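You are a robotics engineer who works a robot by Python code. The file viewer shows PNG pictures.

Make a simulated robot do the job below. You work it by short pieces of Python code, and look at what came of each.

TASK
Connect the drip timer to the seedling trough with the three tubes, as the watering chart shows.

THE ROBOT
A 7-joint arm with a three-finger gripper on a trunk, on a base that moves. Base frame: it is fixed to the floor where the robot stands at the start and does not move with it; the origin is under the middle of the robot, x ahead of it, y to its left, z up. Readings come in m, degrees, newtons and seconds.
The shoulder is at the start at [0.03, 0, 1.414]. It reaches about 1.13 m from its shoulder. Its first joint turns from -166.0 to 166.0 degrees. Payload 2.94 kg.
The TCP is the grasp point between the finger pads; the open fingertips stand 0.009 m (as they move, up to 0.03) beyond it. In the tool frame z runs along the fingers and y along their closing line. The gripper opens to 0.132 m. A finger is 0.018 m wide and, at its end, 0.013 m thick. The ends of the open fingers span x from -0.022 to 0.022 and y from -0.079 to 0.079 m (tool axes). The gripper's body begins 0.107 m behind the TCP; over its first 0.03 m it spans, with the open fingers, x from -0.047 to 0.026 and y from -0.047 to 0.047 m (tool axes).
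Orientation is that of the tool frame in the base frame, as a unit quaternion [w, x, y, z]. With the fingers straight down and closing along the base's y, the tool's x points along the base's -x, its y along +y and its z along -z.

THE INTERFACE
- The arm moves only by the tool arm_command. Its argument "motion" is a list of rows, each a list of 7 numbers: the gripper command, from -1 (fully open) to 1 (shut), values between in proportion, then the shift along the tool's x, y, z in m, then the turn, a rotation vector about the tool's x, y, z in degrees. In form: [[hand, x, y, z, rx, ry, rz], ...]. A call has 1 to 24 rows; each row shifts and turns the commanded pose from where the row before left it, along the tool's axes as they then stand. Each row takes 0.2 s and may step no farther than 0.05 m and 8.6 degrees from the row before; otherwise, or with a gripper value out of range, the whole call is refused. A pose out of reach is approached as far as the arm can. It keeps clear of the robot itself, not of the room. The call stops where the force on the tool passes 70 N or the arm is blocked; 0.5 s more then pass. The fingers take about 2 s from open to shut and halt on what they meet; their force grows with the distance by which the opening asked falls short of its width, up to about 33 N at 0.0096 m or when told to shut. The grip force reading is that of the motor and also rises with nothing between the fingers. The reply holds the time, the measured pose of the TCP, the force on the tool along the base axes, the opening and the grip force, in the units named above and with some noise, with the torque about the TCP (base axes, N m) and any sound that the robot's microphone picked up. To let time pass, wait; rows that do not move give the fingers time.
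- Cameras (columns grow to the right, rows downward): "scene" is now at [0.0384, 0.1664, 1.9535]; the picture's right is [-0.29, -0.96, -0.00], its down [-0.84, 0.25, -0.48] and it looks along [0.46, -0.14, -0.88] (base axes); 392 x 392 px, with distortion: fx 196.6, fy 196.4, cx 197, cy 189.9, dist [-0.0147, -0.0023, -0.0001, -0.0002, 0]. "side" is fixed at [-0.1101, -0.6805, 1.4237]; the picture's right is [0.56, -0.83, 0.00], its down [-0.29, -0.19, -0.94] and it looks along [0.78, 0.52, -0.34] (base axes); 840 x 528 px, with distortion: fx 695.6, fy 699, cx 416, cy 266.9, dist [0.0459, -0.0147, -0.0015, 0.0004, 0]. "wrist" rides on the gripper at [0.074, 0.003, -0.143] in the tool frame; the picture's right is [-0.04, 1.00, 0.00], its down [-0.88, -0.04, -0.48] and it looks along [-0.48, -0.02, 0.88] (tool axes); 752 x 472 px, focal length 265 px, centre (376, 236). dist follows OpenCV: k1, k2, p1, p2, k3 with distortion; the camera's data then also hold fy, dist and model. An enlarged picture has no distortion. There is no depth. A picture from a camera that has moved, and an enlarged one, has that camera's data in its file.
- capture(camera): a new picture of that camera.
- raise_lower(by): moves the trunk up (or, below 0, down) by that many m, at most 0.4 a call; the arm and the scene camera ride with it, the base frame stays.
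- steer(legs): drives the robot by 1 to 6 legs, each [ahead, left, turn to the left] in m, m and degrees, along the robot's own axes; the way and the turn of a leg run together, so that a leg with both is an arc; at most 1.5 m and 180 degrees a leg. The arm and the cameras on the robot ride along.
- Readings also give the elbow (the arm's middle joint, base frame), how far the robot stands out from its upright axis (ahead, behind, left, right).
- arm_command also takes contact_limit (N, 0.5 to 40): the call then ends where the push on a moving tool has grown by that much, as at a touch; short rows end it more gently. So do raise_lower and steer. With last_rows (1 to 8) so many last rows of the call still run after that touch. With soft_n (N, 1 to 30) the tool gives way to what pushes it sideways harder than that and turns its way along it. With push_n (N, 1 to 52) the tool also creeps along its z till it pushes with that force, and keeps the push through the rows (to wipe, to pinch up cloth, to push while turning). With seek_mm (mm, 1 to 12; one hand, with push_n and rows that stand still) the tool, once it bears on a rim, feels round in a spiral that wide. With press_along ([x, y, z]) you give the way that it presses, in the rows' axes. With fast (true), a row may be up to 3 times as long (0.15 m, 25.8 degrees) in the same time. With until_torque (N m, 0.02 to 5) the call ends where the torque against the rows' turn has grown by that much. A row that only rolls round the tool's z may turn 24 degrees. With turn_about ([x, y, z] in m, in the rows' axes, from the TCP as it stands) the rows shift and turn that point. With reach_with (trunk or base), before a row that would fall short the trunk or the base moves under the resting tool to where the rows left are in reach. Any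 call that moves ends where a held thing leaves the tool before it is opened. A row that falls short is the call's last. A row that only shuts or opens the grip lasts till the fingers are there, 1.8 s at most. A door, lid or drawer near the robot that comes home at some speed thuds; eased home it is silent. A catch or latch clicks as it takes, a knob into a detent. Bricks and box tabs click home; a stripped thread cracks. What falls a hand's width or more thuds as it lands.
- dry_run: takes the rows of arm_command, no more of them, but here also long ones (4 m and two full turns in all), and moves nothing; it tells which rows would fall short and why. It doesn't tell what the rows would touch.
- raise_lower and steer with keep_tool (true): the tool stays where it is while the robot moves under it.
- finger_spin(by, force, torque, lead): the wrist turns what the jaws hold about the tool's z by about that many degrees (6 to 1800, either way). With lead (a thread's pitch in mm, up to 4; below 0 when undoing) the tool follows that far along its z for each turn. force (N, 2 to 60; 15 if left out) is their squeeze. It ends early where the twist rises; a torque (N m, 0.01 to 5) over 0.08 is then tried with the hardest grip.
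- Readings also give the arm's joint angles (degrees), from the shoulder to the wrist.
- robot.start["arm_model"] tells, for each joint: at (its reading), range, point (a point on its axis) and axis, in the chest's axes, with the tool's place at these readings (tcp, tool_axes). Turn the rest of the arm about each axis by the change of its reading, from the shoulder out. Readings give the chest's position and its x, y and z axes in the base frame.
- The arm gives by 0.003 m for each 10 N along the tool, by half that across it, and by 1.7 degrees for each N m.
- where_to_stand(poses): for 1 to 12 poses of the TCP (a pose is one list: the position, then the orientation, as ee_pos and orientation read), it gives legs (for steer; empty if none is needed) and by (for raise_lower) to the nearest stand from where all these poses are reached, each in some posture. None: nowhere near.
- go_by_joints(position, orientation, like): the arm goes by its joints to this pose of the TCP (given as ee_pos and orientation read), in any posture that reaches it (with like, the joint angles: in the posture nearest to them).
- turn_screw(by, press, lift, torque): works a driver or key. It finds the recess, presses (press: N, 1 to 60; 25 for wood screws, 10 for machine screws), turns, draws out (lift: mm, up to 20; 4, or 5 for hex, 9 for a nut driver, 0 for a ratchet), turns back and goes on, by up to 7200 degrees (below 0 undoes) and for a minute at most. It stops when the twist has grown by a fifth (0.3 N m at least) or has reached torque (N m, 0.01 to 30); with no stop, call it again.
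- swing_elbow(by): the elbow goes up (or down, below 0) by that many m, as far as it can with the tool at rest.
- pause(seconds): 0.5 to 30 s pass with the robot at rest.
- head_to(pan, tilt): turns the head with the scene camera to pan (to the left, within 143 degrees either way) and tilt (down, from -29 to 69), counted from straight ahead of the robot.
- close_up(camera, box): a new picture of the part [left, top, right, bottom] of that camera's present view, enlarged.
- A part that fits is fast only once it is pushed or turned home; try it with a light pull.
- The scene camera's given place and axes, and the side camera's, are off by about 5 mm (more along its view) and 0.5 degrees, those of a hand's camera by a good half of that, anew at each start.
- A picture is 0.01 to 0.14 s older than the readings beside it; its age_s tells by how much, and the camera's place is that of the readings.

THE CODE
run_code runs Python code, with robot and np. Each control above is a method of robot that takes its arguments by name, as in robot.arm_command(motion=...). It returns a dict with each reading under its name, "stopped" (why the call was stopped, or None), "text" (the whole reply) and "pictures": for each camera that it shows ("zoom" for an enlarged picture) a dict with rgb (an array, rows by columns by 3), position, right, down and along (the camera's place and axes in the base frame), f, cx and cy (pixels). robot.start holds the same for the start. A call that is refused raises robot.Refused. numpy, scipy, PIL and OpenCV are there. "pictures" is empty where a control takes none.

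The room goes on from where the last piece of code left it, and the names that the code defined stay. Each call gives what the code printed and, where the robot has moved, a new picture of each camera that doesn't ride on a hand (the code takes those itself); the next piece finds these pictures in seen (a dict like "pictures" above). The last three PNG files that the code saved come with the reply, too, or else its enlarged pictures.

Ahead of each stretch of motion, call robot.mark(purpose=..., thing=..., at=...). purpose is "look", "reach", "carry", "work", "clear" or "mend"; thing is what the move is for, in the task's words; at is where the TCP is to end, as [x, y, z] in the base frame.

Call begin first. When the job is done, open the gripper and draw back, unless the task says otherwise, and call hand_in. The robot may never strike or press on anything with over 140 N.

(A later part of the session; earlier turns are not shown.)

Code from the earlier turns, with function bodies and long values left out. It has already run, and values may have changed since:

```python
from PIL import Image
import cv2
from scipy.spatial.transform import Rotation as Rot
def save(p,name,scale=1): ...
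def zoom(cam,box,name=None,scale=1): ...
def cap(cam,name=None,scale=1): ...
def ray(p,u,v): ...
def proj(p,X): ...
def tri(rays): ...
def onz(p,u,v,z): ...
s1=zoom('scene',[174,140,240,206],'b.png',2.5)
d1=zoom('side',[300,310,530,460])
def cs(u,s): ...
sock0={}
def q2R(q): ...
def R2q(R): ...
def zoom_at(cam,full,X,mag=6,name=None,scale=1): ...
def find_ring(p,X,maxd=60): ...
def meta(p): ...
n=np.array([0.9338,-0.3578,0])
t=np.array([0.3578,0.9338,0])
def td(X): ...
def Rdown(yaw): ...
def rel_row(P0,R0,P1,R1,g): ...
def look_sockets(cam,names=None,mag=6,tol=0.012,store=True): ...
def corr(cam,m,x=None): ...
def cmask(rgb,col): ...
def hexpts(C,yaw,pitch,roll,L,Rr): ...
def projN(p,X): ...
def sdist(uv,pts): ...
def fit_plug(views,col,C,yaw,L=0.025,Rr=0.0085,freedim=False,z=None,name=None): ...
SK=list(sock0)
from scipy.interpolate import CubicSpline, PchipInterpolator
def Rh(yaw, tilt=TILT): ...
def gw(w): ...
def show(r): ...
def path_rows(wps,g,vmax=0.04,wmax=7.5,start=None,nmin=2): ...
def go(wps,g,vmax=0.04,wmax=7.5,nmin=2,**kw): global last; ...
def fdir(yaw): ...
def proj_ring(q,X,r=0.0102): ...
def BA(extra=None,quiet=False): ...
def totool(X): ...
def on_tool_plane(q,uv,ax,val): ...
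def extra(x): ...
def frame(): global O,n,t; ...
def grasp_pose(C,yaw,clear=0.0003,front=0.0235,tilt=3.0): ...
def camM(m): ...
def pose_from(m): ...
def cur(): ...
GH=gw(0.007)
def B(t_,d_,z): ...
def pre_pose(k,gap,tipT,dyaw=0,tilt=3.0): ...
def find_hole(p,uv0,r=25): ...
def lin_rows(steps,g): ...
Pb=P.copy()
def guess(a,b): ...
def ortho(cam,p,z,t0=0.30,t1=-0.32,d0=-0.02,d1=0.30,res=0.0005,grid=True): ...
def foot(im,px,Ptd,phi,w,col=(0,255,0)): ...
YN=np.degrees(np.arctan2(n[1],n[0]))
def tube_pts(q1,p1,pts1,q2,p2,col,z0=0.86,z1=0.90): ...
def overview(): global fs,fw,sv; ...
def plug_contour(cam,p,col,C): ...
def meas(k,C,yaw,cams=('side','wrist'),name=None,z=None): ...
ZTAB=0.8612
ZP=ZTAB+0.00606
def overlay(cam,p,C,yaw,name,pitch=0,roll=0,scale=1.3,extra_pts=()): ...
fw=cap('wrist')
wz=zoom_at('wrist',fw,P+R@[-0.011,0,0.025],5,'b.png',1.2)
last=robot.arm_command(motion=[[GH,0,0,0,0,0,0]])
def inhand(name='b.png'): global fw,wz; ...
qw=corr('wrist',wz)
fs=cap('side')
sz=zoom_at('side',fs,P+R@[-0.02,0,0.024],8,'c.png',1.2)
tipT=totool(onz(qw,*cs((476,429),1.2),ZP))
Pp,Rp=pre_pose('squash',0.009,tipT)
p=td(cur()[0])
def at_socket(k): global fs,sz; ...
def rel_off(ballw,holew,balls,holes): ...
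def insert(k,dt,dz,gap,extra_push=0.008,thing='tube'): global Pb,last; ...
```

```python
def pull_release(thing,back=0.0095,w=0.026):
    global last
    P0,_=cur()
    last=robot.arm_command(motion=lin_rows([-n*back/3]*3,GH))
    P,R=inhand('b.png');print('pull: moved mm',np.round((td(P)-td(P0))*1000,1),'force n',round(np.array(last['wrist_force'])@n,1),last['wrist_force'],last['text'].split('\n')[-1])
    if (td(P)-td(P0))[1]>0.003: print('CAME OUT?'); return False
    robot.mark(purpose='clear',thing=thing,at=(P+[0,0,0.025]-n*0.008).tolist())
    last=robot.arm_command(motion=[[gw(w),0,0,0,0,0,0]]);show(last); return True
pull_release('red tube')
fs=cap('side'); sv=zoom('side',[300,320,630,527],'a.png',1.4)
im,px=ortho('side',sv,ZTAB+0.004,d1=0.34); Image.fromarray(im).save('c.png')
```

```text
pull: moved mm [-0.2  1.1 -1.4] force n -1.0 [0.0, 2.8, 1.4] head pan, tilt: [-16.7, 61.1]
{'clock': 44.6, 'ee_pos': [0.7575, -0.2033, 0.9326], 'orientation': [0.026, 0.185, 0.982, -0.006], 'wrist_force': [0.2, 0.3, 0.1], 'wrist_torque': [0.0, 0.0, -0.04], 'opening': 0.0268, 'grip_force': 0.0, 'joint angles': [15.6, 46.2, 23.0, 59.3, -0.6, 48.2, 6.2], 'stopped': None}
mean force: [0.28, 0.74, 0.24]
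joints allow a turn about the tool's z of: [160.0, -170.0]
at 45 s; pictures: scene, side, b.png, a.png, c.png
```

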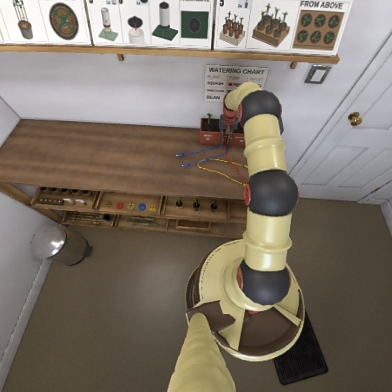

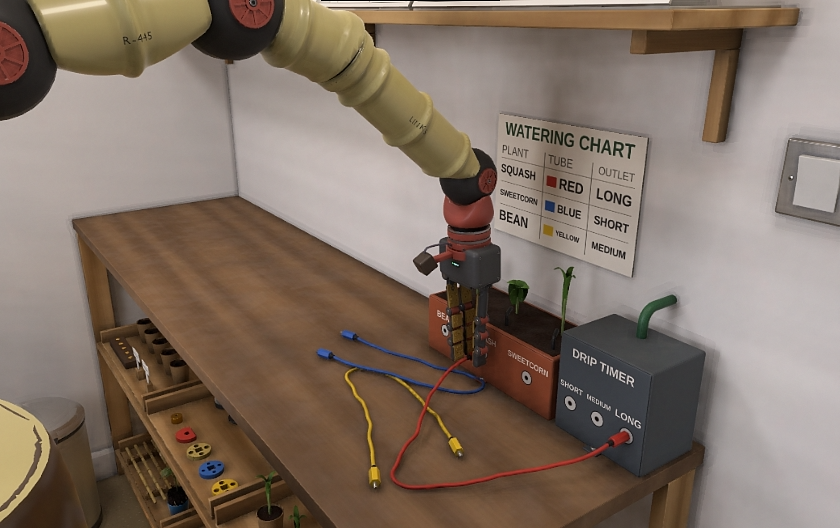

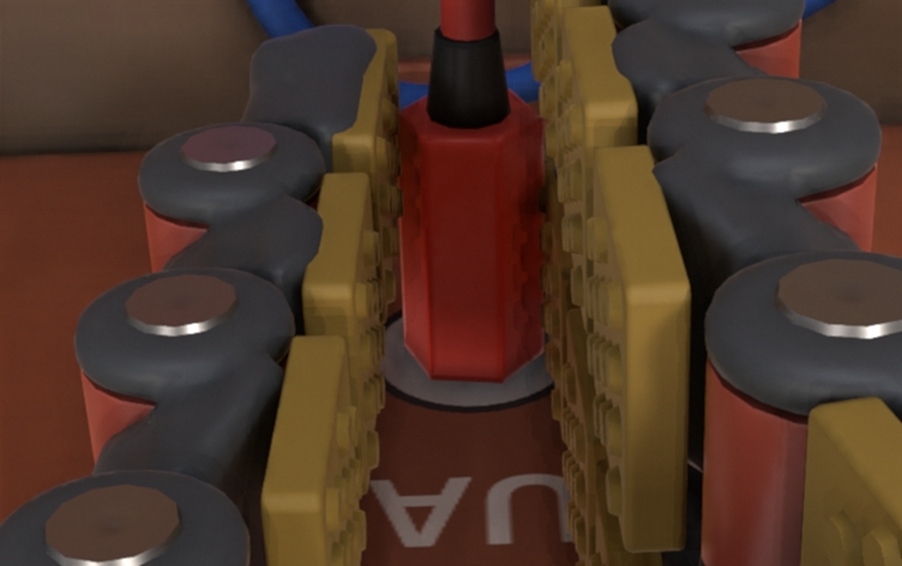

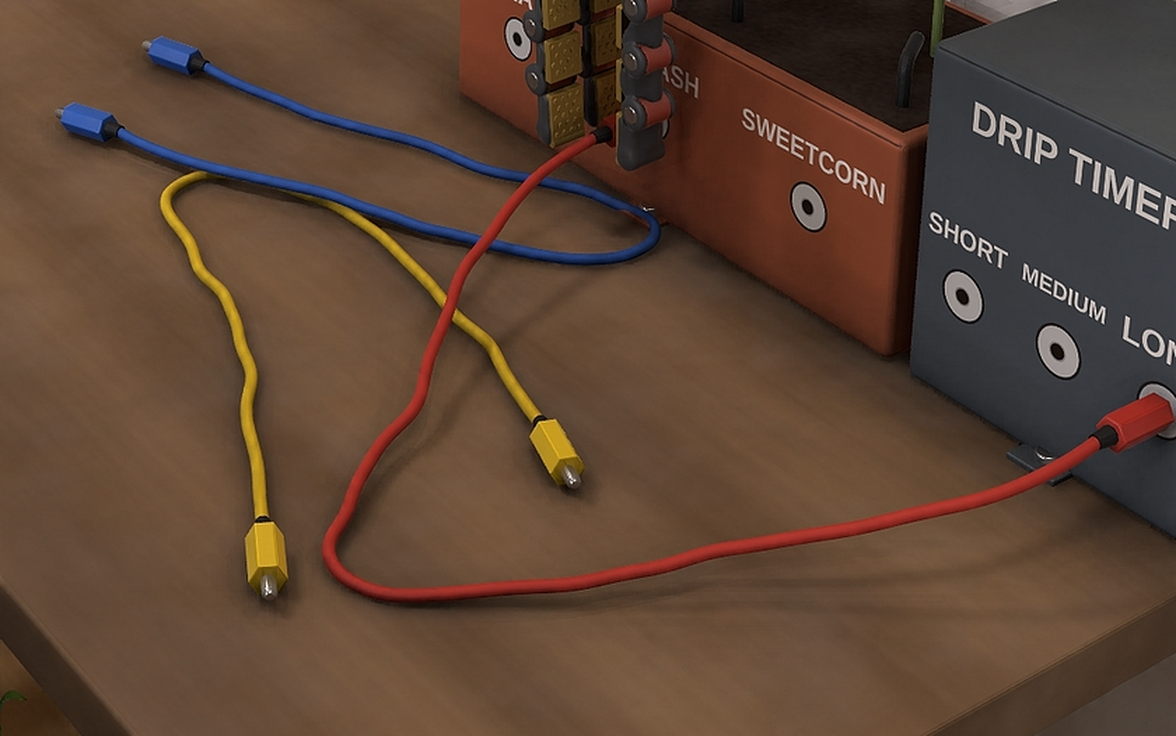

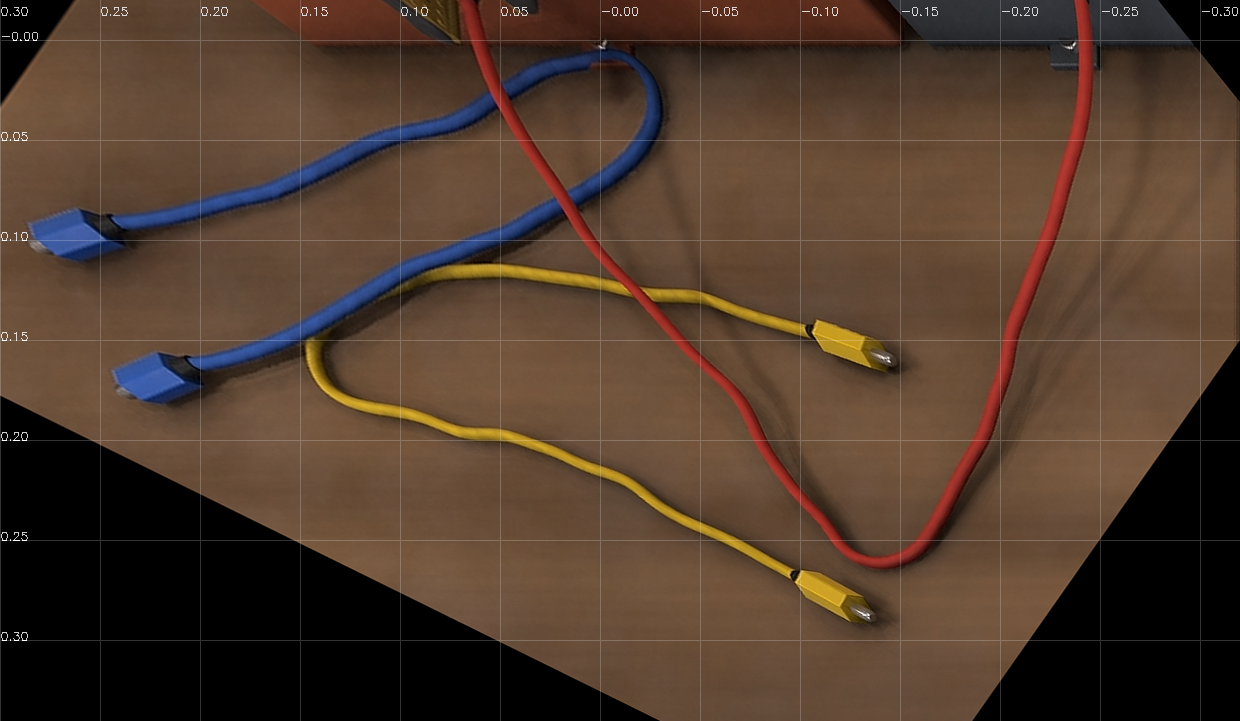

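```python
import time
im,px=ortho('side',d1,ZTAB+0.004,d1=0.34); Image.fromarray(im).save('a.png')
im,px=ortho('scene',s1,ZTAB+0.004,d1=0.34); Image.fromarray(im).save('b.png')
```

```text
at 45 s; pictures: a.png, b.png
```

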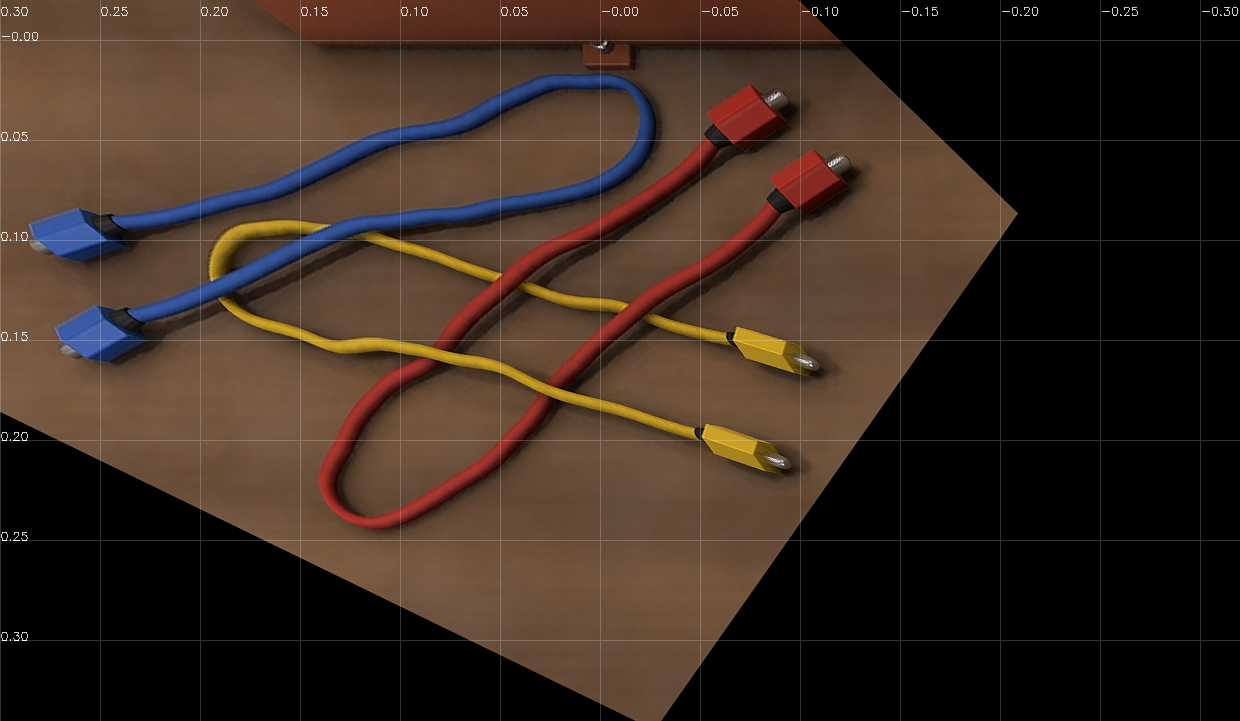

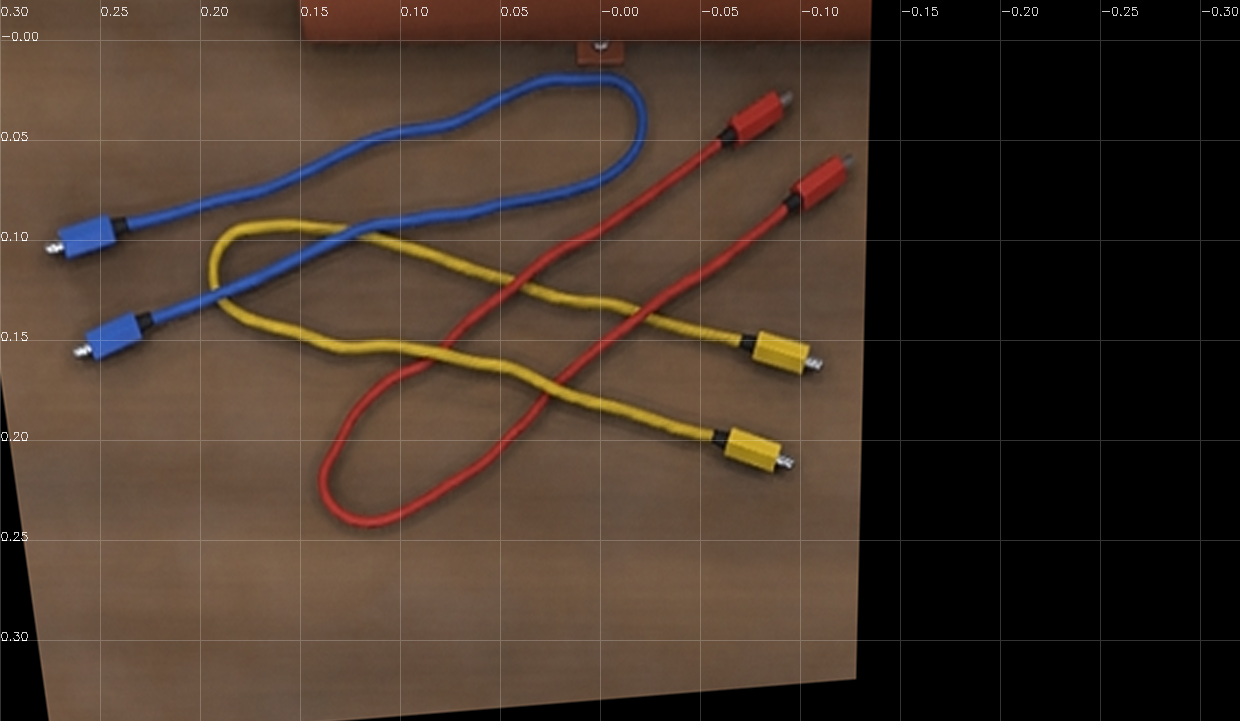

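```python
def pix2(pts): return np.array([[-(0.30-u*0.0005),-(v*0.0005-0.02)] for u,v in pts])   # sim frame: X=-t (right), Y=-d (to the wall)
TR={'r':[(790,97),(721,141),(660,187),(600,229),(550,256),(510,292),(460,331),(432,360),(390,381),(355,415),(330,462),(324,490),(345,518),(385,520),(440,494),(500,451),(550,394),(600,344),(660,299),(715,267),(785,208),(852,159)],
'y':[(822,365),(740,341),(680,328),(615,305),(560,299),(500,280),(420,254),(350,231),(280,225),(235,234),(214,265),(222,300),(255,321),(335,346),(385,346),(450,360),(510,371),(560,393),(620,408),(712,436),(793,463)],
'b':[(46,249),(130,223),(200,205),(270,187),(340,155),(395,133),(455,121),(510,94),(560,78),(612,80),(640,108),(635,150),(600,181),(540,197),(460,213),(375,224),(310,250),(220,292),(152,319),(73,353)]}
NS=30
def resample(P):
    s=np.r_[0,np.cumsum(np.linalg.norm(np.diff(P,axis=0),axis=1))]; f=CubicSpline(s,P); q=f(np.linspace(0,s[-1],600)); s=np.r_[0,np.cumsum(np.linalg.norm(np.diff(q,axis=0),axis=1))]
    u=np.r_[0,np.linspace(0.043,s[-1]-0.043,NS-1),s[-1]]; return np.c_[np.interp(u,s,q[:,0]),np.interp(u,s,q[:,1])],s[-1]
def skew(v): 
    M=np.zeros(v.shape[:-1]+(3,3)); M[...,0,1]=-v[...,2];M[...,0,2]=v[...,1];M[...,1,0]=v[...,2];M[...,1,2]=-v[...,0];M[...,2,0]=-v[...,1];M[...,2,1]=v[...,0]; return M
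class Rod:
    def __init__(s,rest,cur_=None,EI=8e-4,mu=0.6,wp=0.15,gj=0.7):
        s.EI,s.mu,s.wp,s.gj=EI,mu,wp,gj; P,_=resample(rest); d=np.diff(P,axis=0); s.l=np.linalg.norm(d,axis=1); a=np.unwrap(np.arctan2(d[:,1],d[:,0]))
        s.K0=Rot.from_euler('z',np.diff(a)[:,None]).as_matrix()
        if cur_ is not None: P,_=resample(cur_); d=np.diff(P,axis=0); a=np.unwrap(np.arctan2(d[:,1],d[:,0]))
        s.R=Rot.from_euler('z',a[:,None]).as_matrix(); s.p0=np.r_[P[0],0.0]; s.ls=s.l[1:-1].mean()
        s.w=np.full(NS+1,s.ls); s.w[[0,-1]]=wp*0.35; s.w[[1,-2]]=wp*0.65+s.ls/2; s.Nf=s.w.copy(); s.fix={}
    def X(s,p0=None,R=None):
        p0=s.p0 if p0 is None else p0; R=s.R if R is None else R
        return p0+np.vstack([np.zeros(3),np.cumsum(R[:,:,0]*s.l[:,None],0)])
    def en(s,p0,R,X0,grad=False):
        X=s.X(p0,R); kc=60.; eps=2e-4
        A=R[:-1]@s.K0; e=Rot.from_matrix(np.transpose(A,(0,2,1))@R[1:]).as_rotvec(); kk=np.array([s.gj,1,1])*s.EI/s.ls
        E=0.5*(e*e*kk).sum()+(s.w*X[:,2]).sum(); G=np.zeros_like(X); G[:,2]=s.w; D=np.zeros((NS+1,3,3))
        pen=np.minimum(X[:,2],0); E+=0.5*kc*(pen**2).sum(); G[:,2]+=kc*pen; D[:,2,2]+=kc*(X[:,2]<0)
        lim=np.where(X[:,0]>-0.15,0,0.12); pw=np.maximum(X[:,1]-lim+0.003,0)*(X[:,1]-lim<0.03)
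        for i in s.fix: pw[0 if i==0 else -1]=0
        E+=0.5*kc*(pw**2).sum(); G[:,1]+=kc*pw; D[:,1,1]+=kc*(pw>0)
        dx=(X-X0)[:,:2]; r=np.sqrt((dx**2).sum(1)+eps**2); f=s.mu*s.Nf; E+=(f*r).sum(); G[:,:2]+=(f/r)[:,None]*dx; D[:,0,0]+=f/r; D[:,1,1]+=f/r
        # plug roll stays while it lies flat
        gR=np.zeros((NS,3)); HR=np.zeros((NS,3,3))
        for i,(pt,Rt) in s.fix.items():
            j=0 if i==0 else NS; k=0 if i==0 else NS-1
            dd=X[j]-pt; E+=0.5*500*dd@dd; G[j]+=500*dd; D[j]+=500*np.eye(3)
            er=Rot.from_matrix(R[k]@Rt.T).as_rotvec(); E+=0.5*3*er@er; gR[k]+=3*er; HR[k]+=3*np.eye(3)
        if not grad: return E
        m=np.einsum('nij,nj->ni',R[1:],e*kk); Kw=np.einsum('nij,j,nkj->nik',R[1:],kk,R[1:])
        J=np.zeros((NS+1,3,NS+1,3)); J[:,:,0,:]=np.eye(3); S=-skew(R[:,:,0]*s.l[:,None])
        for i in range(NS): J[i+1:,:,i+1,:]=S[i]
        Jm=J.reshape(NS+1,3,-1); g=np.einsum('nik,ni->k',Jm,G); H=Jm.reshape(-1,3*NS+3).T@(D@Jm).reshape(-1,3*NS+3)
        gR[1:]+=m; gR[:-1]-=m; g[3:]+=gR.ravel(); H4=H.reshape(NS+1,3,NS+1,3)
        for i in range(NS): H4[i+1,:,i+1,:]+=HR[i]
        for i in range(NS-1): H4[i+1,:,i+1,:]+=Kw[i]; H4[i+2,:,i+2,:]+=Kw[i]; H4[i+1,:,i+2,:]-=Kw[i]; H4[i+2,:,i+1,:]-=Kw[i]
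        return E,g,H+1e-4*np.eye(3*NS+3)
    def step(s,it=14):
        X0=s.X()
        for k in range(it):
            E,g,H=s.en(s.p0,s.R,X0,True); d=-np.linalg.solve(H,g); a=min(1,0.25/np.abs(d[3:]).max())
            for _ in range(8):
                p=s.p0+a*d[:3]; R=Rot.from_rotvec(a*d[3:].reshape(NS,3)).as_matrix()@s.R
                if s.en(p,R,X0)<E: s.p0,s.R=p,R; break
                a*=0.4
            else: break
        s.Nf=0.5*s.Nf+0.5*60*np.maximum(-s.X()[:,2],0)
    def endpose(s,i):
        X=s.X(); R=s.R[0 if i==0 else -1]; f=R[:,0]*(-1 if i==0 else 1); tip=X[0 if i==0 else -1]
        return tip,np.degrees(np.arctan2(-f[0],f[1])),R
    def carry(s,i,wps,trace=None):
        # wps: (t,d of TCP, h of plug, phi)
        tip,ph,R0=s.endpose(i); f=lambda ph:np.array([-np.sin(np.radians(ph)),np.cos(np.radians(ph)),0])
        c=tip-0.034*f(ph); W=np.array([[-c[0],-c[1],max(c[2],0),ph]]+[list(w) for w in wps],float)
        u=np.r_[0,np.cumsum(np.maximum(np.linalg.norm(np.diff(W[:,:3],axis=0),axis=1)/0.005,np.abs(np.diff(W[:,3]))/3)+1e-3)]; fp=PchipInterpolator(u,W)
        for w in fp(np.linspace(0,u[-1],int(u[-1])+2)):
            s.fix[i]=(np.array([-w[0],-w[1],w[2]])+0.034*f(w[3]),Rot.from_euler('z',w[3]-ph,degrees=True).as_matrix()@R0); s.step()
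            if trace is not None: trace.append(s.X())
        for k in range(5): s.step()
        if trace is not None: trace.append(s.X())
def draw(traces,name=None,extra_=()):
    im=np.full((420,760,3),245,np.uint8); px=lambda X:np.round(np.c_[(X[:,0]+0.42)*1000,(0.04-X[:,1])*1000]).astype(np.int32)
    cv2.polylines(im,[px(np.array([[-0.42,-0.35],[0.305,-0.35],[0.305,0.0],[-0.15,0],[-0.15,0.04]]))],False,(0,0,0),1)
    for k in SK: cv2.circle(im,tuple(px(np.array([[-td(sock0[k])[0],0]]))[0].tolist()),4,(0,0,0),1)
    for X in extra_: cv2.polylines(im,[px(X)],False,(255,120,120),2,cv2.LINE_AA)
    for tr,col in traces:
        for X in tr[:-1:max(1,len(tr)//6)]: cv2.polylines(im,[px(X)],False,tuple(int(0.3*c+170) for c in col),1,cv2.LINE_AA)
        X=tr[-1]; cv2.polylines(im,[px(X)],False,col,2,cv2.LINE_AA); cv2.polylines(im,[px(X[:2]),px(X[-2:])],False,col,7,cv2.LINE_AA)
    if name: Image.fromarray(im).save(name)
    return im
obsR=np.array([[0.127,-0.004],[0.072,-0.024],[0.037,-0.039],[0.005,-0.066],[-0.004,-0.109],[0.018,-0.168],[0.058,-0.206],[0.08,-0.208],[0.11,-0.185],[0.146,-0.154],[0.224,-0.108],[0.27,-0.07],[0.283,-0.033]])
t0=time.time(); ims=[]
for EI,mu,wp in ((8e-4,0.6,0.15),(8e-4,1.0,0.3),(5e-4,1.0,0.2),(12e-4,0.6,0.3)):
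    r=Rod(pix2(TR['r']),EI=EI,mu=mu,wp=wp); tr=[]
    r.carry(1,[(-0.108,0.078,0.024,-51),(-0.2,0.062,0.044,-29),(-0.272,0.052,0.044,-5),(-0.283,0.024,0.044,0)],tr); ims.append(draw([(tr,(200,0,0))],extra_=[obsR]))
print(time.time()-t0,resample(pix2(TR['r']))[1],resample(pix2(TR['y']))[1],resample(pix2(TR['b']))[1])
Image.fromarray(np.vstack([np.hstack(ims[:2]),np.hstack(ims[2:])])).save('a.png')
```

```text
6.253999948501587 0.6486420437302298 0.6423132555256085 0.6435275104950194
at 45 s; pictures: a.png
```

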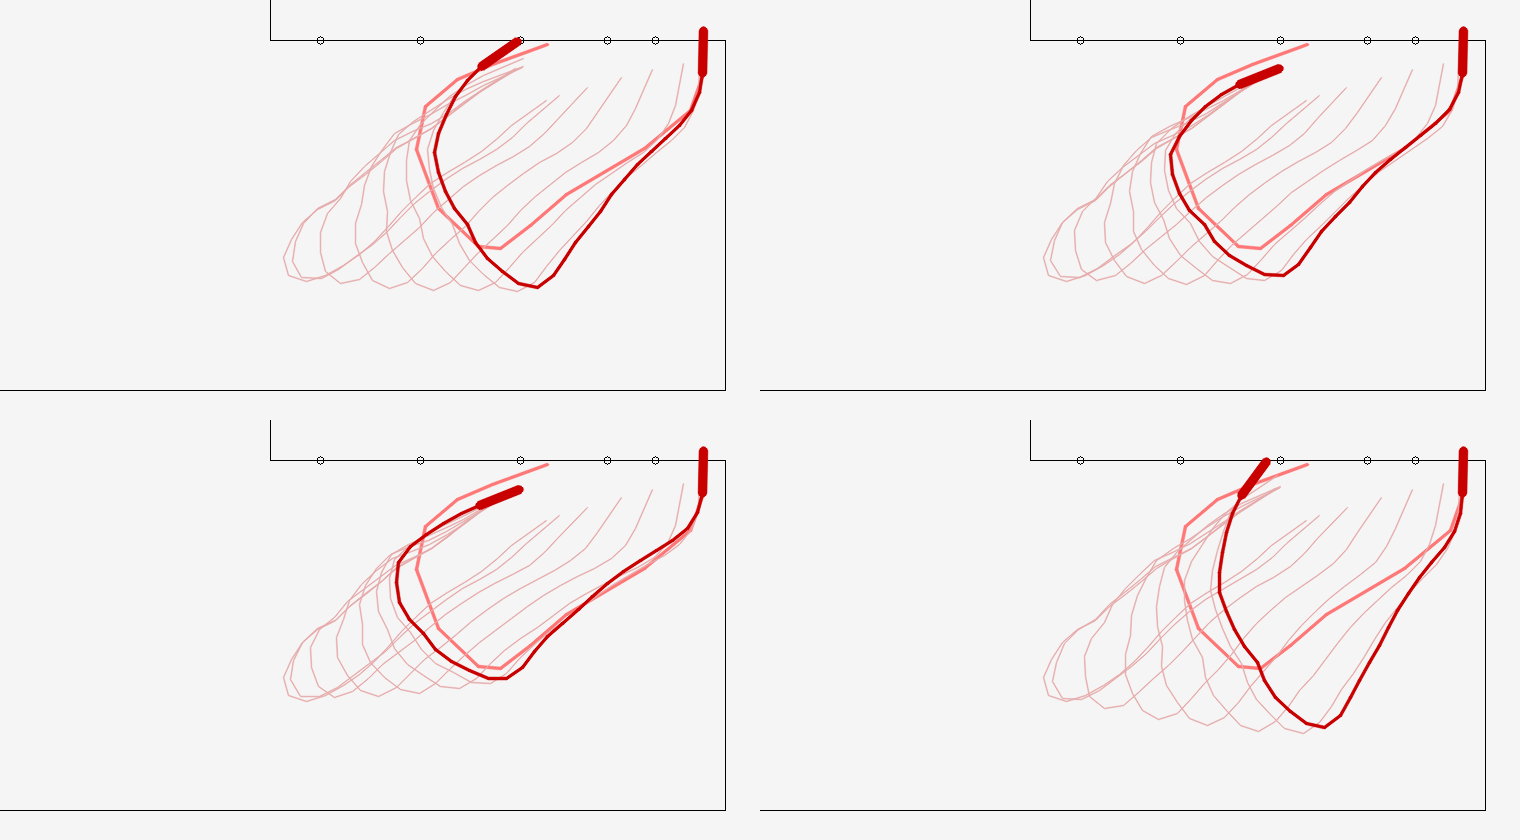

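```python
CUR={'y':[(896,364),(812,333),(760,317),(705,298),(640,293),(560,281),(480,270),(430,275),(380,293),(330,322),(313,350),(325,390),(355,406),(410,415),(465,433),(510,437),(570,460),(625,480),(680,518),(740,543),(799,577),(878,622)],
'b':[(46,249),(130,223),(200,208),(270,190),(340,157),(395,135),(455,122),(510,88),(560,65),(615,55),(648,80),(652,120),(620,165),(560,203),(500,237),(410,272),(335,324),(263,352),(204,366),(122,390)]}
redX=np.array([[0,-0.033],[0.005,-0.075],[0.035,-0.135],[0.08,-0.19],[0.12,-0.25],[0.145,-0.26],[0.17,-0.245],[0.21,-0.17],[0.27,-0.08],[0.283,-0.033]])
PAR=((8e-4,0.6,0.15),(7e-4,1.0,0.2))
ims=[]
for EI,mu,wp in PAR:
    row=[]
    r=Rod(pix2(TR['y']),pix2(CUR['y']),EI=EI,mu=mu,wp=wp); tr=[]
    r.carry(0,[(-0.125,0.14,0.02,-95),(-0.19,0.08,0.044,-45),(-0.23,0.05,0.044,-5),(-0.235,0.024,0.044,0)],tr); row.append(draw([(tr,(200,160,0))],extra_=[redX]))
    r=Rod(pix2(TR['y']),pix2(CUR['y']),EI=EI,mu=mu,wp=wp); tr=[]
    r.carry(1,[(-0.09,0.265,0.03,-110),(0.0,0.19,0.06,-65),(0.085,0.09,0.055,-15),(0.1,0.045,0.044,0),(0.1,0.024,0.044,0)],tr); row.append(draw([(tr,(200,160,0))],extra_=[redX]))
    print(r.endpose(0)[:2])
    ims.append(np.hstack(row))
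Image.fromarray(np.vstack(ims)).save('a.png')
```

```text
(array([ 0.127 , -0.1519, -0.0011]), np.float64(-97.34289397155167))
(array([ 0.1455, -0.1573, -0.0014]), np.float64(-103.78019097752309))
at 45 s; pictures: a.png
```

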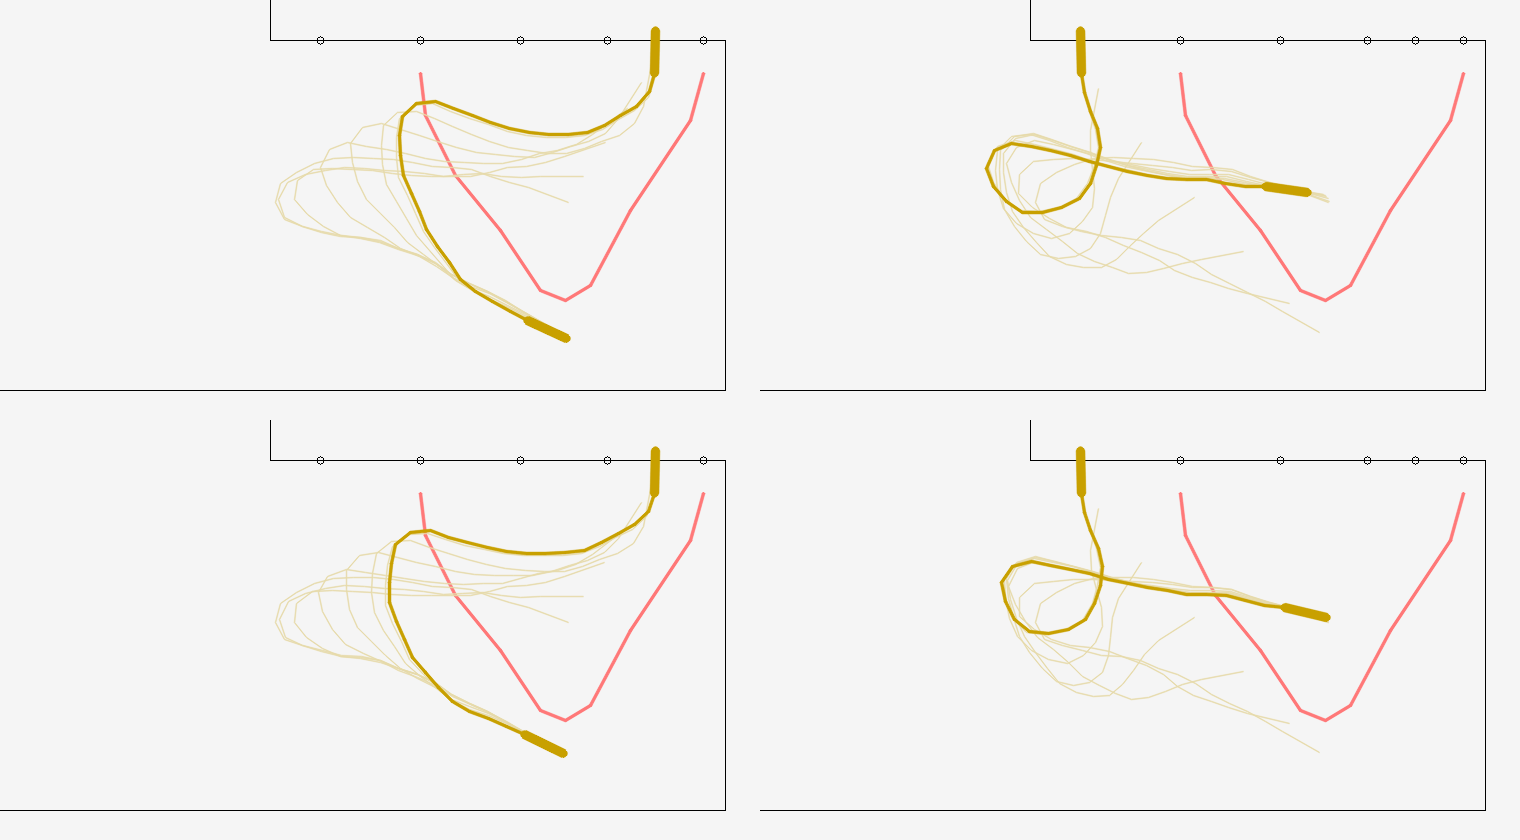

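```python
Y1=[(-0.125,0.14,0.02,-95),(-0.19,0.08,0.044,-45),(-0.23,0.05,0.044,-5),(-0.235,0.024,0.044,0)]
Y2=[(-0.09,0.265,0.03,-110),(0.0,0.19,0.06,-65),(0.085,0.09,0.055,-15),(0.1,0.045,0.044,0),(0.1,0.024,0.044,0)]
def bpath(r,i,ts):
    tip,ph,_=r.endpose(i); c=np.array([-tip[0]-0.034*np.sin(np.radians(ph)),-tip[1]+0.034*np.cos(np.radians(ph))])
    return [(c[0],c[1]+0.005,0.03,ph*0.95),(c[0]*0.7+ts*0.3,max(c[1],0.15)+0.02,0.075,ph*0.55),(c[0]*0.25+ts*0.75,0.13,0.08,ph*0.15),(ts,0.055,0.05,0),(ts,0.024,0.044,0)]
rows_=[]
EI,mu,wp=8e-4,0.7,0.17
r=Rod(pix2(TR['y']),pix2(CUR['y']),EI=EI,mu=mu,wp=wp); tr=[]; r.carry(0,Y1); r.carry(1,Y2,tr); a=draw([(tr,(200,160,0))],extra_=[redX]); print('zmax',tr[-1][:,2].round(3))
r=Rod(pix2(TR['y']),pix2(CUR['y']),EI=EI,mu=mu,wp=wp); tr=[]; r.carry(1,Y2); r.carry(0,Y1,tr); b=draw([(tr,(200,160,0))],extra_=[redX]); yelX=tr[-1]
rows_.append(np.hstack([a,b]))
for first,ts1,ts2 in ((1,-0.1,-0.187),(0,-0.187,-0.1),(0,-0.1,-0.187),(1,-0.187,-0.1)):
    r=Rod(pix2(TR['b']),pix2(CUR['b']),EI=EI,mu=mu,wp=wp); tr=[]; r.carry(first,bpath(r,first,ts1),tr); a=draw([(tr,(0,0,200))],extra_=[redX,yelX]); print(first,ts1,r.endpose(1-first)[:2])
    tr=[]; r.carry(1-first,bpath(r,1-first,ts2),tr); b=draw([(tr,(0,0,200))],extra_=[redX,yelX]); rows_.append(np.hstack([a,b])); print(tr[-1][:,2].max())
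Image.fromarray(np.vstack(rows_[:3])).save('a.png');Image.fromarray(np.vstack(rows_[3:])).save('b.png')
```

```text
zmax [ 0.043  0.043  0.04   0.035  0.03   0.024  0.019  0.017  0.017  0.018
  0.02   0.023  0.025  0.026  0.023  0.012 -0.001 -0.003 -0.003 -0.003
 -0.001 -0.     0.005  0.016  0.03   0.044  0.049  0.049  0.047  0.044
  0.044]
1 -0.1 (array([-0.2317, -0.0934, -0.0013]), np.float64(95.01265905373397))
0.04396156336619075
0 -0.187 (array([-0.2342, -0.1761, -0.0012]), np.float64(108.95359185167405))
0.06474211705125965
0 -0.1 (array([-0.2344, -0.1785, -0.0012]), np.float64(112.9737606805019))
0.04683346012252353
1 -0.187 (array([-0.2665, -0.0997, -0.0015]), np.float64(100.88079758827618))
0.04978041241489234
at 45 s; pictures: a.png, b.png
```

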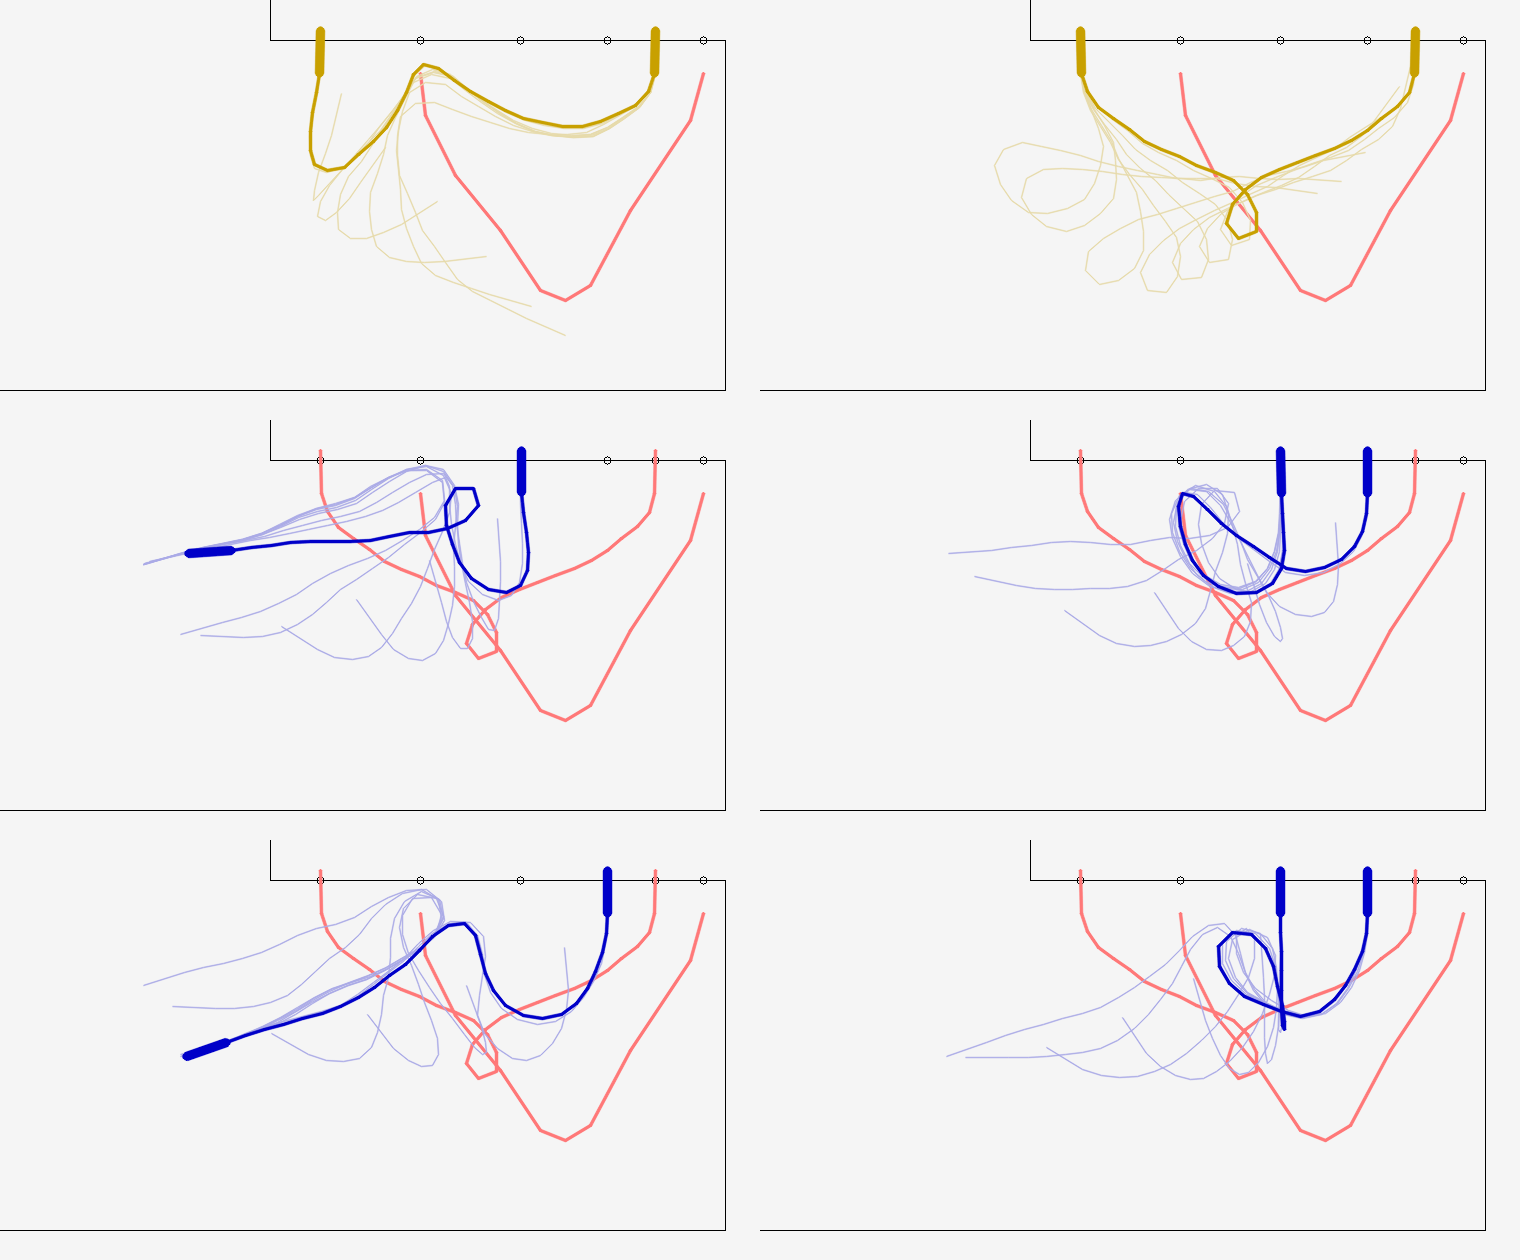

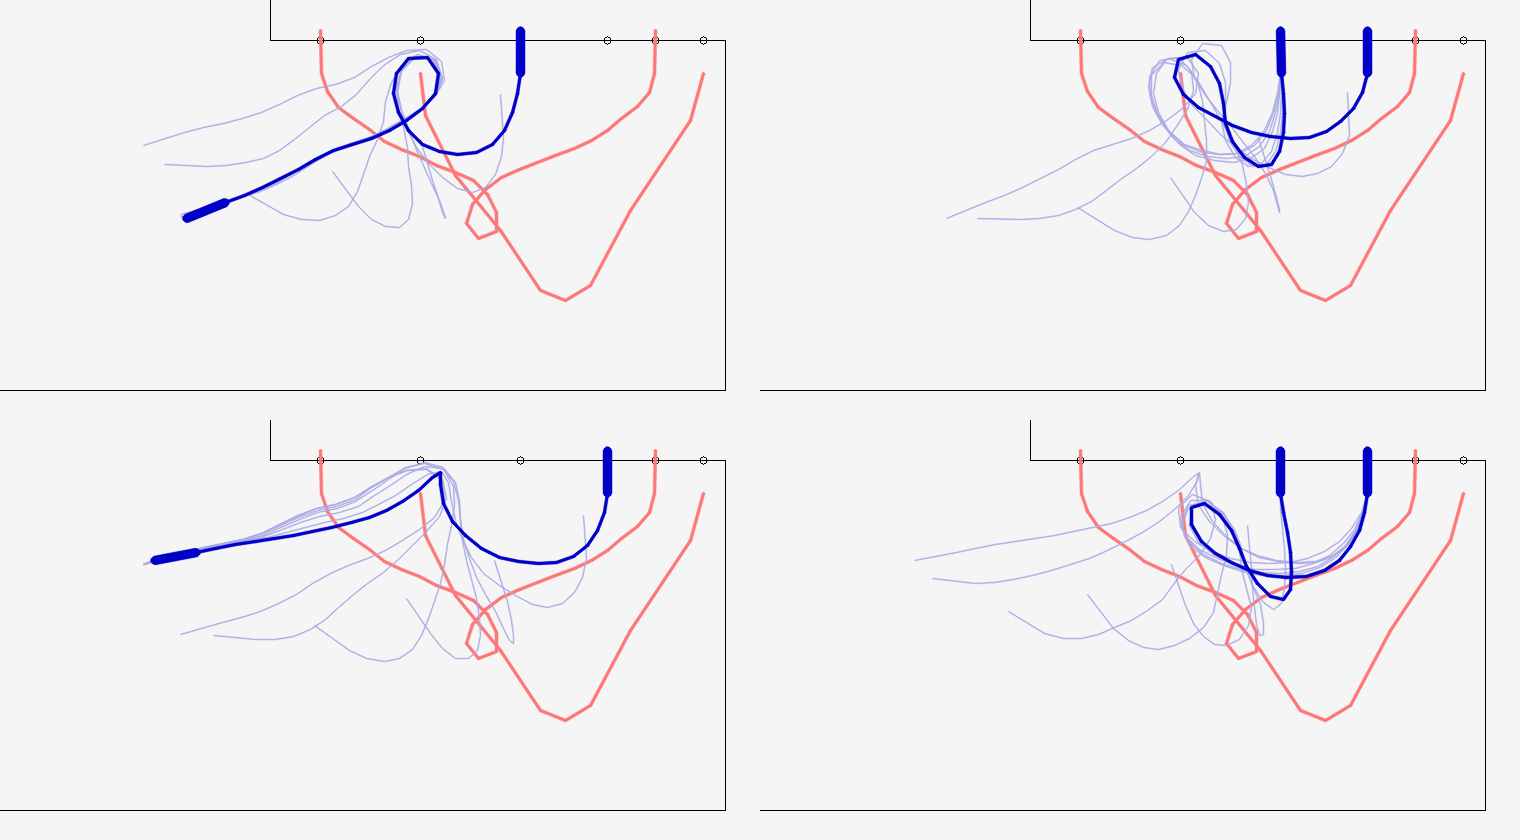

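```python
C,yaw=meas('y1',B(-0.123,0.156,ZP),YN-108,cams=('side','wrist'),name='a.png')
G,RG=grasp_pose(C,yaw,clear=0.0); print(td(G))
```

```text
y1 [ 0.6109 -0.2658  0.8519] [-0.1107  0.1409  0.8519] yaw -131.9 rel -110.8 res 1.04
[-0.0997  0.1367  0.8913]
at 45 s; pictures: a.png
```

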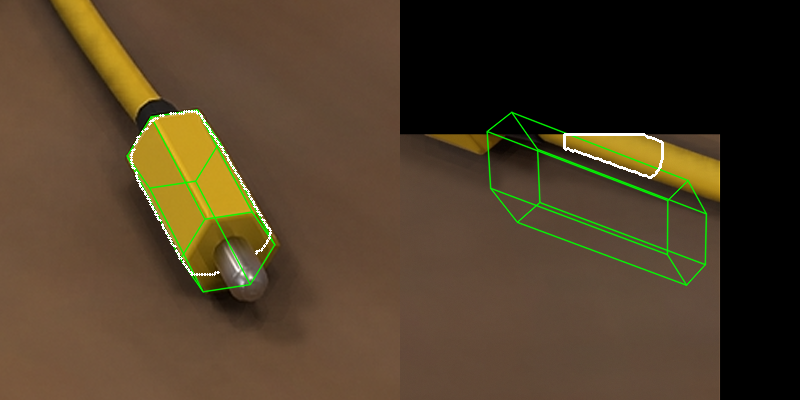

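```python
def plug_contour(cam,p,col,C):
    q=corr(cam,p); m=cmask(p['rgb'],col).astype(np.uint8)
    s=q['f']/((C-q['position'])@q['along']); k=max(3,int(0.0075*s))|1
    core=cv2.morphologyEx(m,cv2.MORPH_OPEN,cv2.getStructuringElement(cv2.MORPH_ELLIPSE,(k,k)))
    nl,lab,st,cen=cv2.connectedComponentsWithStats(core); u=proj(q,C)
    if nl<2: return None
    i=1+np.argmin(np.linalg.norm(cen[1:]-u,axis=1))
    if np.linalg.norm(cen[i]-u)>0.02*s: return None
    k2=max(3,int(0.011*s))|1
    mm=(m&cv2.dilate((lab==i).astype(np.uint8),cv2.getStructuringElement(cv2.MORPH_ELLIPSE,(k2,k2))))
    n2,l2=cv2.connectedComponents(mm); mm=(l2==np.bincount(l2[lab==i]).argmax()).astype(np.uint8)
    c=max(cv2.findContours(mm,cv2.RETR_EXTERNAL,cv2.CHAIN_APPROX_NONE)[0],key=len)[:,0,:].astype(float)
    d=sdist(c,c); return c[d>-max(1.0,0.00025*s)],s
C,yaw=meas('y1',B(-0.123,0.156,ZP),YN-108,cams=('side',),z=ZP+0.0003,name='a.png')
assert np.linalg.norm(C-B(-0.123,0.156,ZP))<0.008 and abs(yaw-YN+108)<8
G,RG=grasp_pose(C,yaw,clear=0.0); print(td(G))
P,R=cur();p=td(P)
robot.mark(purpose='reach',thing='yellow tube',at=G.tolist())
go([(B(p[0],p[1]+0.006,p[2]+0.025),Rh(YN,3)),(B(-0.03,0.07,0.966),Rh(YN-30,3)),(B(-0.10,0.14,0.95),Rh(yaw+12,3)),(G+[0,0,0.024],RG)],gw(0.028),vmax=0.03)
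C,yaw=meas('y1',C,yaw,cams=('wrist',),z=ZP,name='b.png'); G,RG=grasp_pose(C,yaw,clear=0.0); print(td(G),td(cur()[0]))
fw=cap('wrist');save(fw,'c.png',1.3)
```

```text
y1 [ 0.591  -0.2774  0.8676] [-0.1288  0.1553  0.8676] yaw -131.0 rel -109.9 res 0.09
[-0.1177  0.1513  0.8913]
rows 20 err mm [-0.3 -0.4 -0.7] deg [ 0.32 -0.22  0.15]
{'clock': 49.0, 'ee_pos': [0.5971, -0.2695, 0.9145], 'orientation': [0.008, 0.909, 0.417, -0.022], 'wrist_force': [0.6, 0.0, -0.2], 'wrist_torque': [-0.01, 0.05, 0.01], 'opening': 0.0277, 'grip_force': 0.1, 'joint angles': [24.4, 31.6, 33.0, 77.0, -3.8, 39.0, 109.3], 'stopped': None}
joints allow a turn about the tool's z of: [60.0, -280.0]
Traceback (most recent call last):
  File "code50", line 20, in <module>
    C,yaw=meas('y1',C,yaw,cams=('wrist',),z=ZP,name='b.png'); G,RG=grasp_pose(C,yaw,clear=0.0); print(td(G),td(cur()[0]))
          ~~~~^^^^^^^^^^^^^^^^^^^^^^^^^^^^^^^^^^^^^^^^^^^^^^
  File "code33", line 10, in meas
    C,yaw,_,_,e=fit_plug(vv,k[0],np.array(C),yaw,LP,RP,name=name,z=z); PL[k]=(C,yaw); print(k,C,td(C),'yaw',round(yaw,1),'rel',round(yaw-YN,1),'res',round(e,2)); return C,yaw
                ~~~~~~~~^^^^^^^^^^^^^^^^^^^^^^^^^^^^^^^^^^^^^^^^^^^^^
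  File "code10", line 49, in fit_plug
    r=least_squares(f,x0,loss='soft_l1',f_scale=0.3,x_scale=0.001,diff_step=None,jac='3-point')
  File "code10", line 47, in f
    P=un(x); return np.concatenate([(sdist(projN(q,P),c)+0.5)/s*1000 for q,c,s,_ in data])
                    ~~~~~~~~~~~~~~^^^^^^^^^^^^^^^^^^^^^^^^^^^^^^^^^^^^^^^^^^^^^^^^^^^^^^^^
ValueError: need at least one array to concatenate
at 49 s; pictures: scene, side, a.png
```

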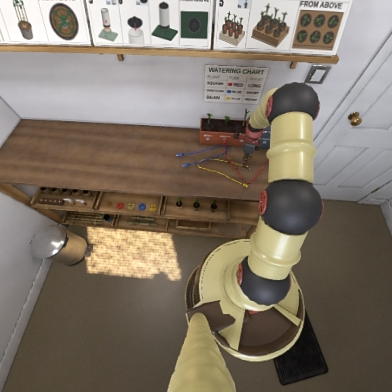

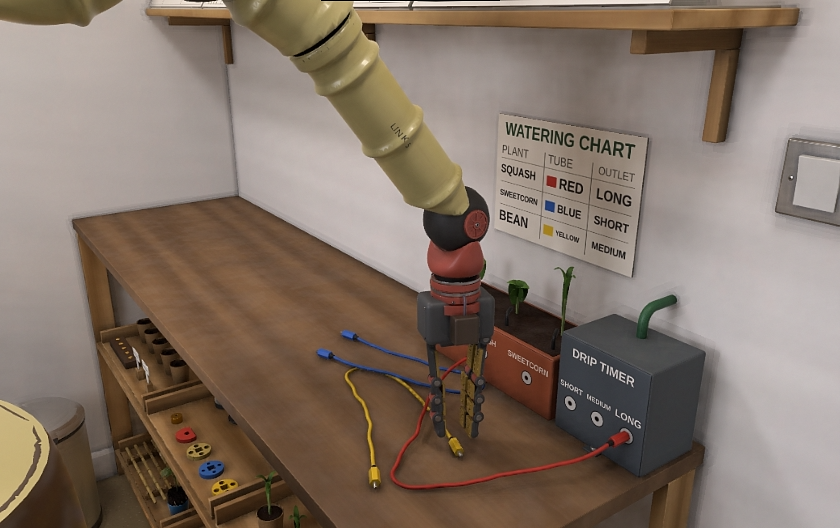

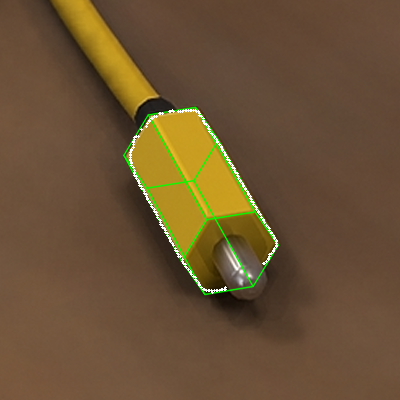

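```python
fw=cap('wrist');wz=zoom_at('wrist',fw,C,5); overlay('wrist',wz,C,yaw,'a.png',scale=1.2)
u=proj(corr('wrist',wz),C).astype(int); print(wz['rgb'][u[1],u[0]-60:u[0]+61:10]); print(wz['rgb'][200,520:600:10])
Image.fromarray((cmask(wz['rgb'],'y')*255).astype(np.uint8)).save('b.png')
```

```text
[[ 63  48  37]
 [ 57  43  30]
 [131 100  22]
 [129  99  22]
 [152 123  49]
 [154 126  58]
 [154 126  58]
 [154 126  57]
 [128  95  10]
 [114  84  13]
 [114  85  18]
 [ 49  37  30]
 [ 56  44  32]]
[[72 55 27]
 [80 61 30]
 [86 65 34]
 [86 63 28]
 [82 58 24]
 [83 59 26]
 [82 58 26]
 [21 21 24]]
at 49 s; pictures: a.png, b.png
```

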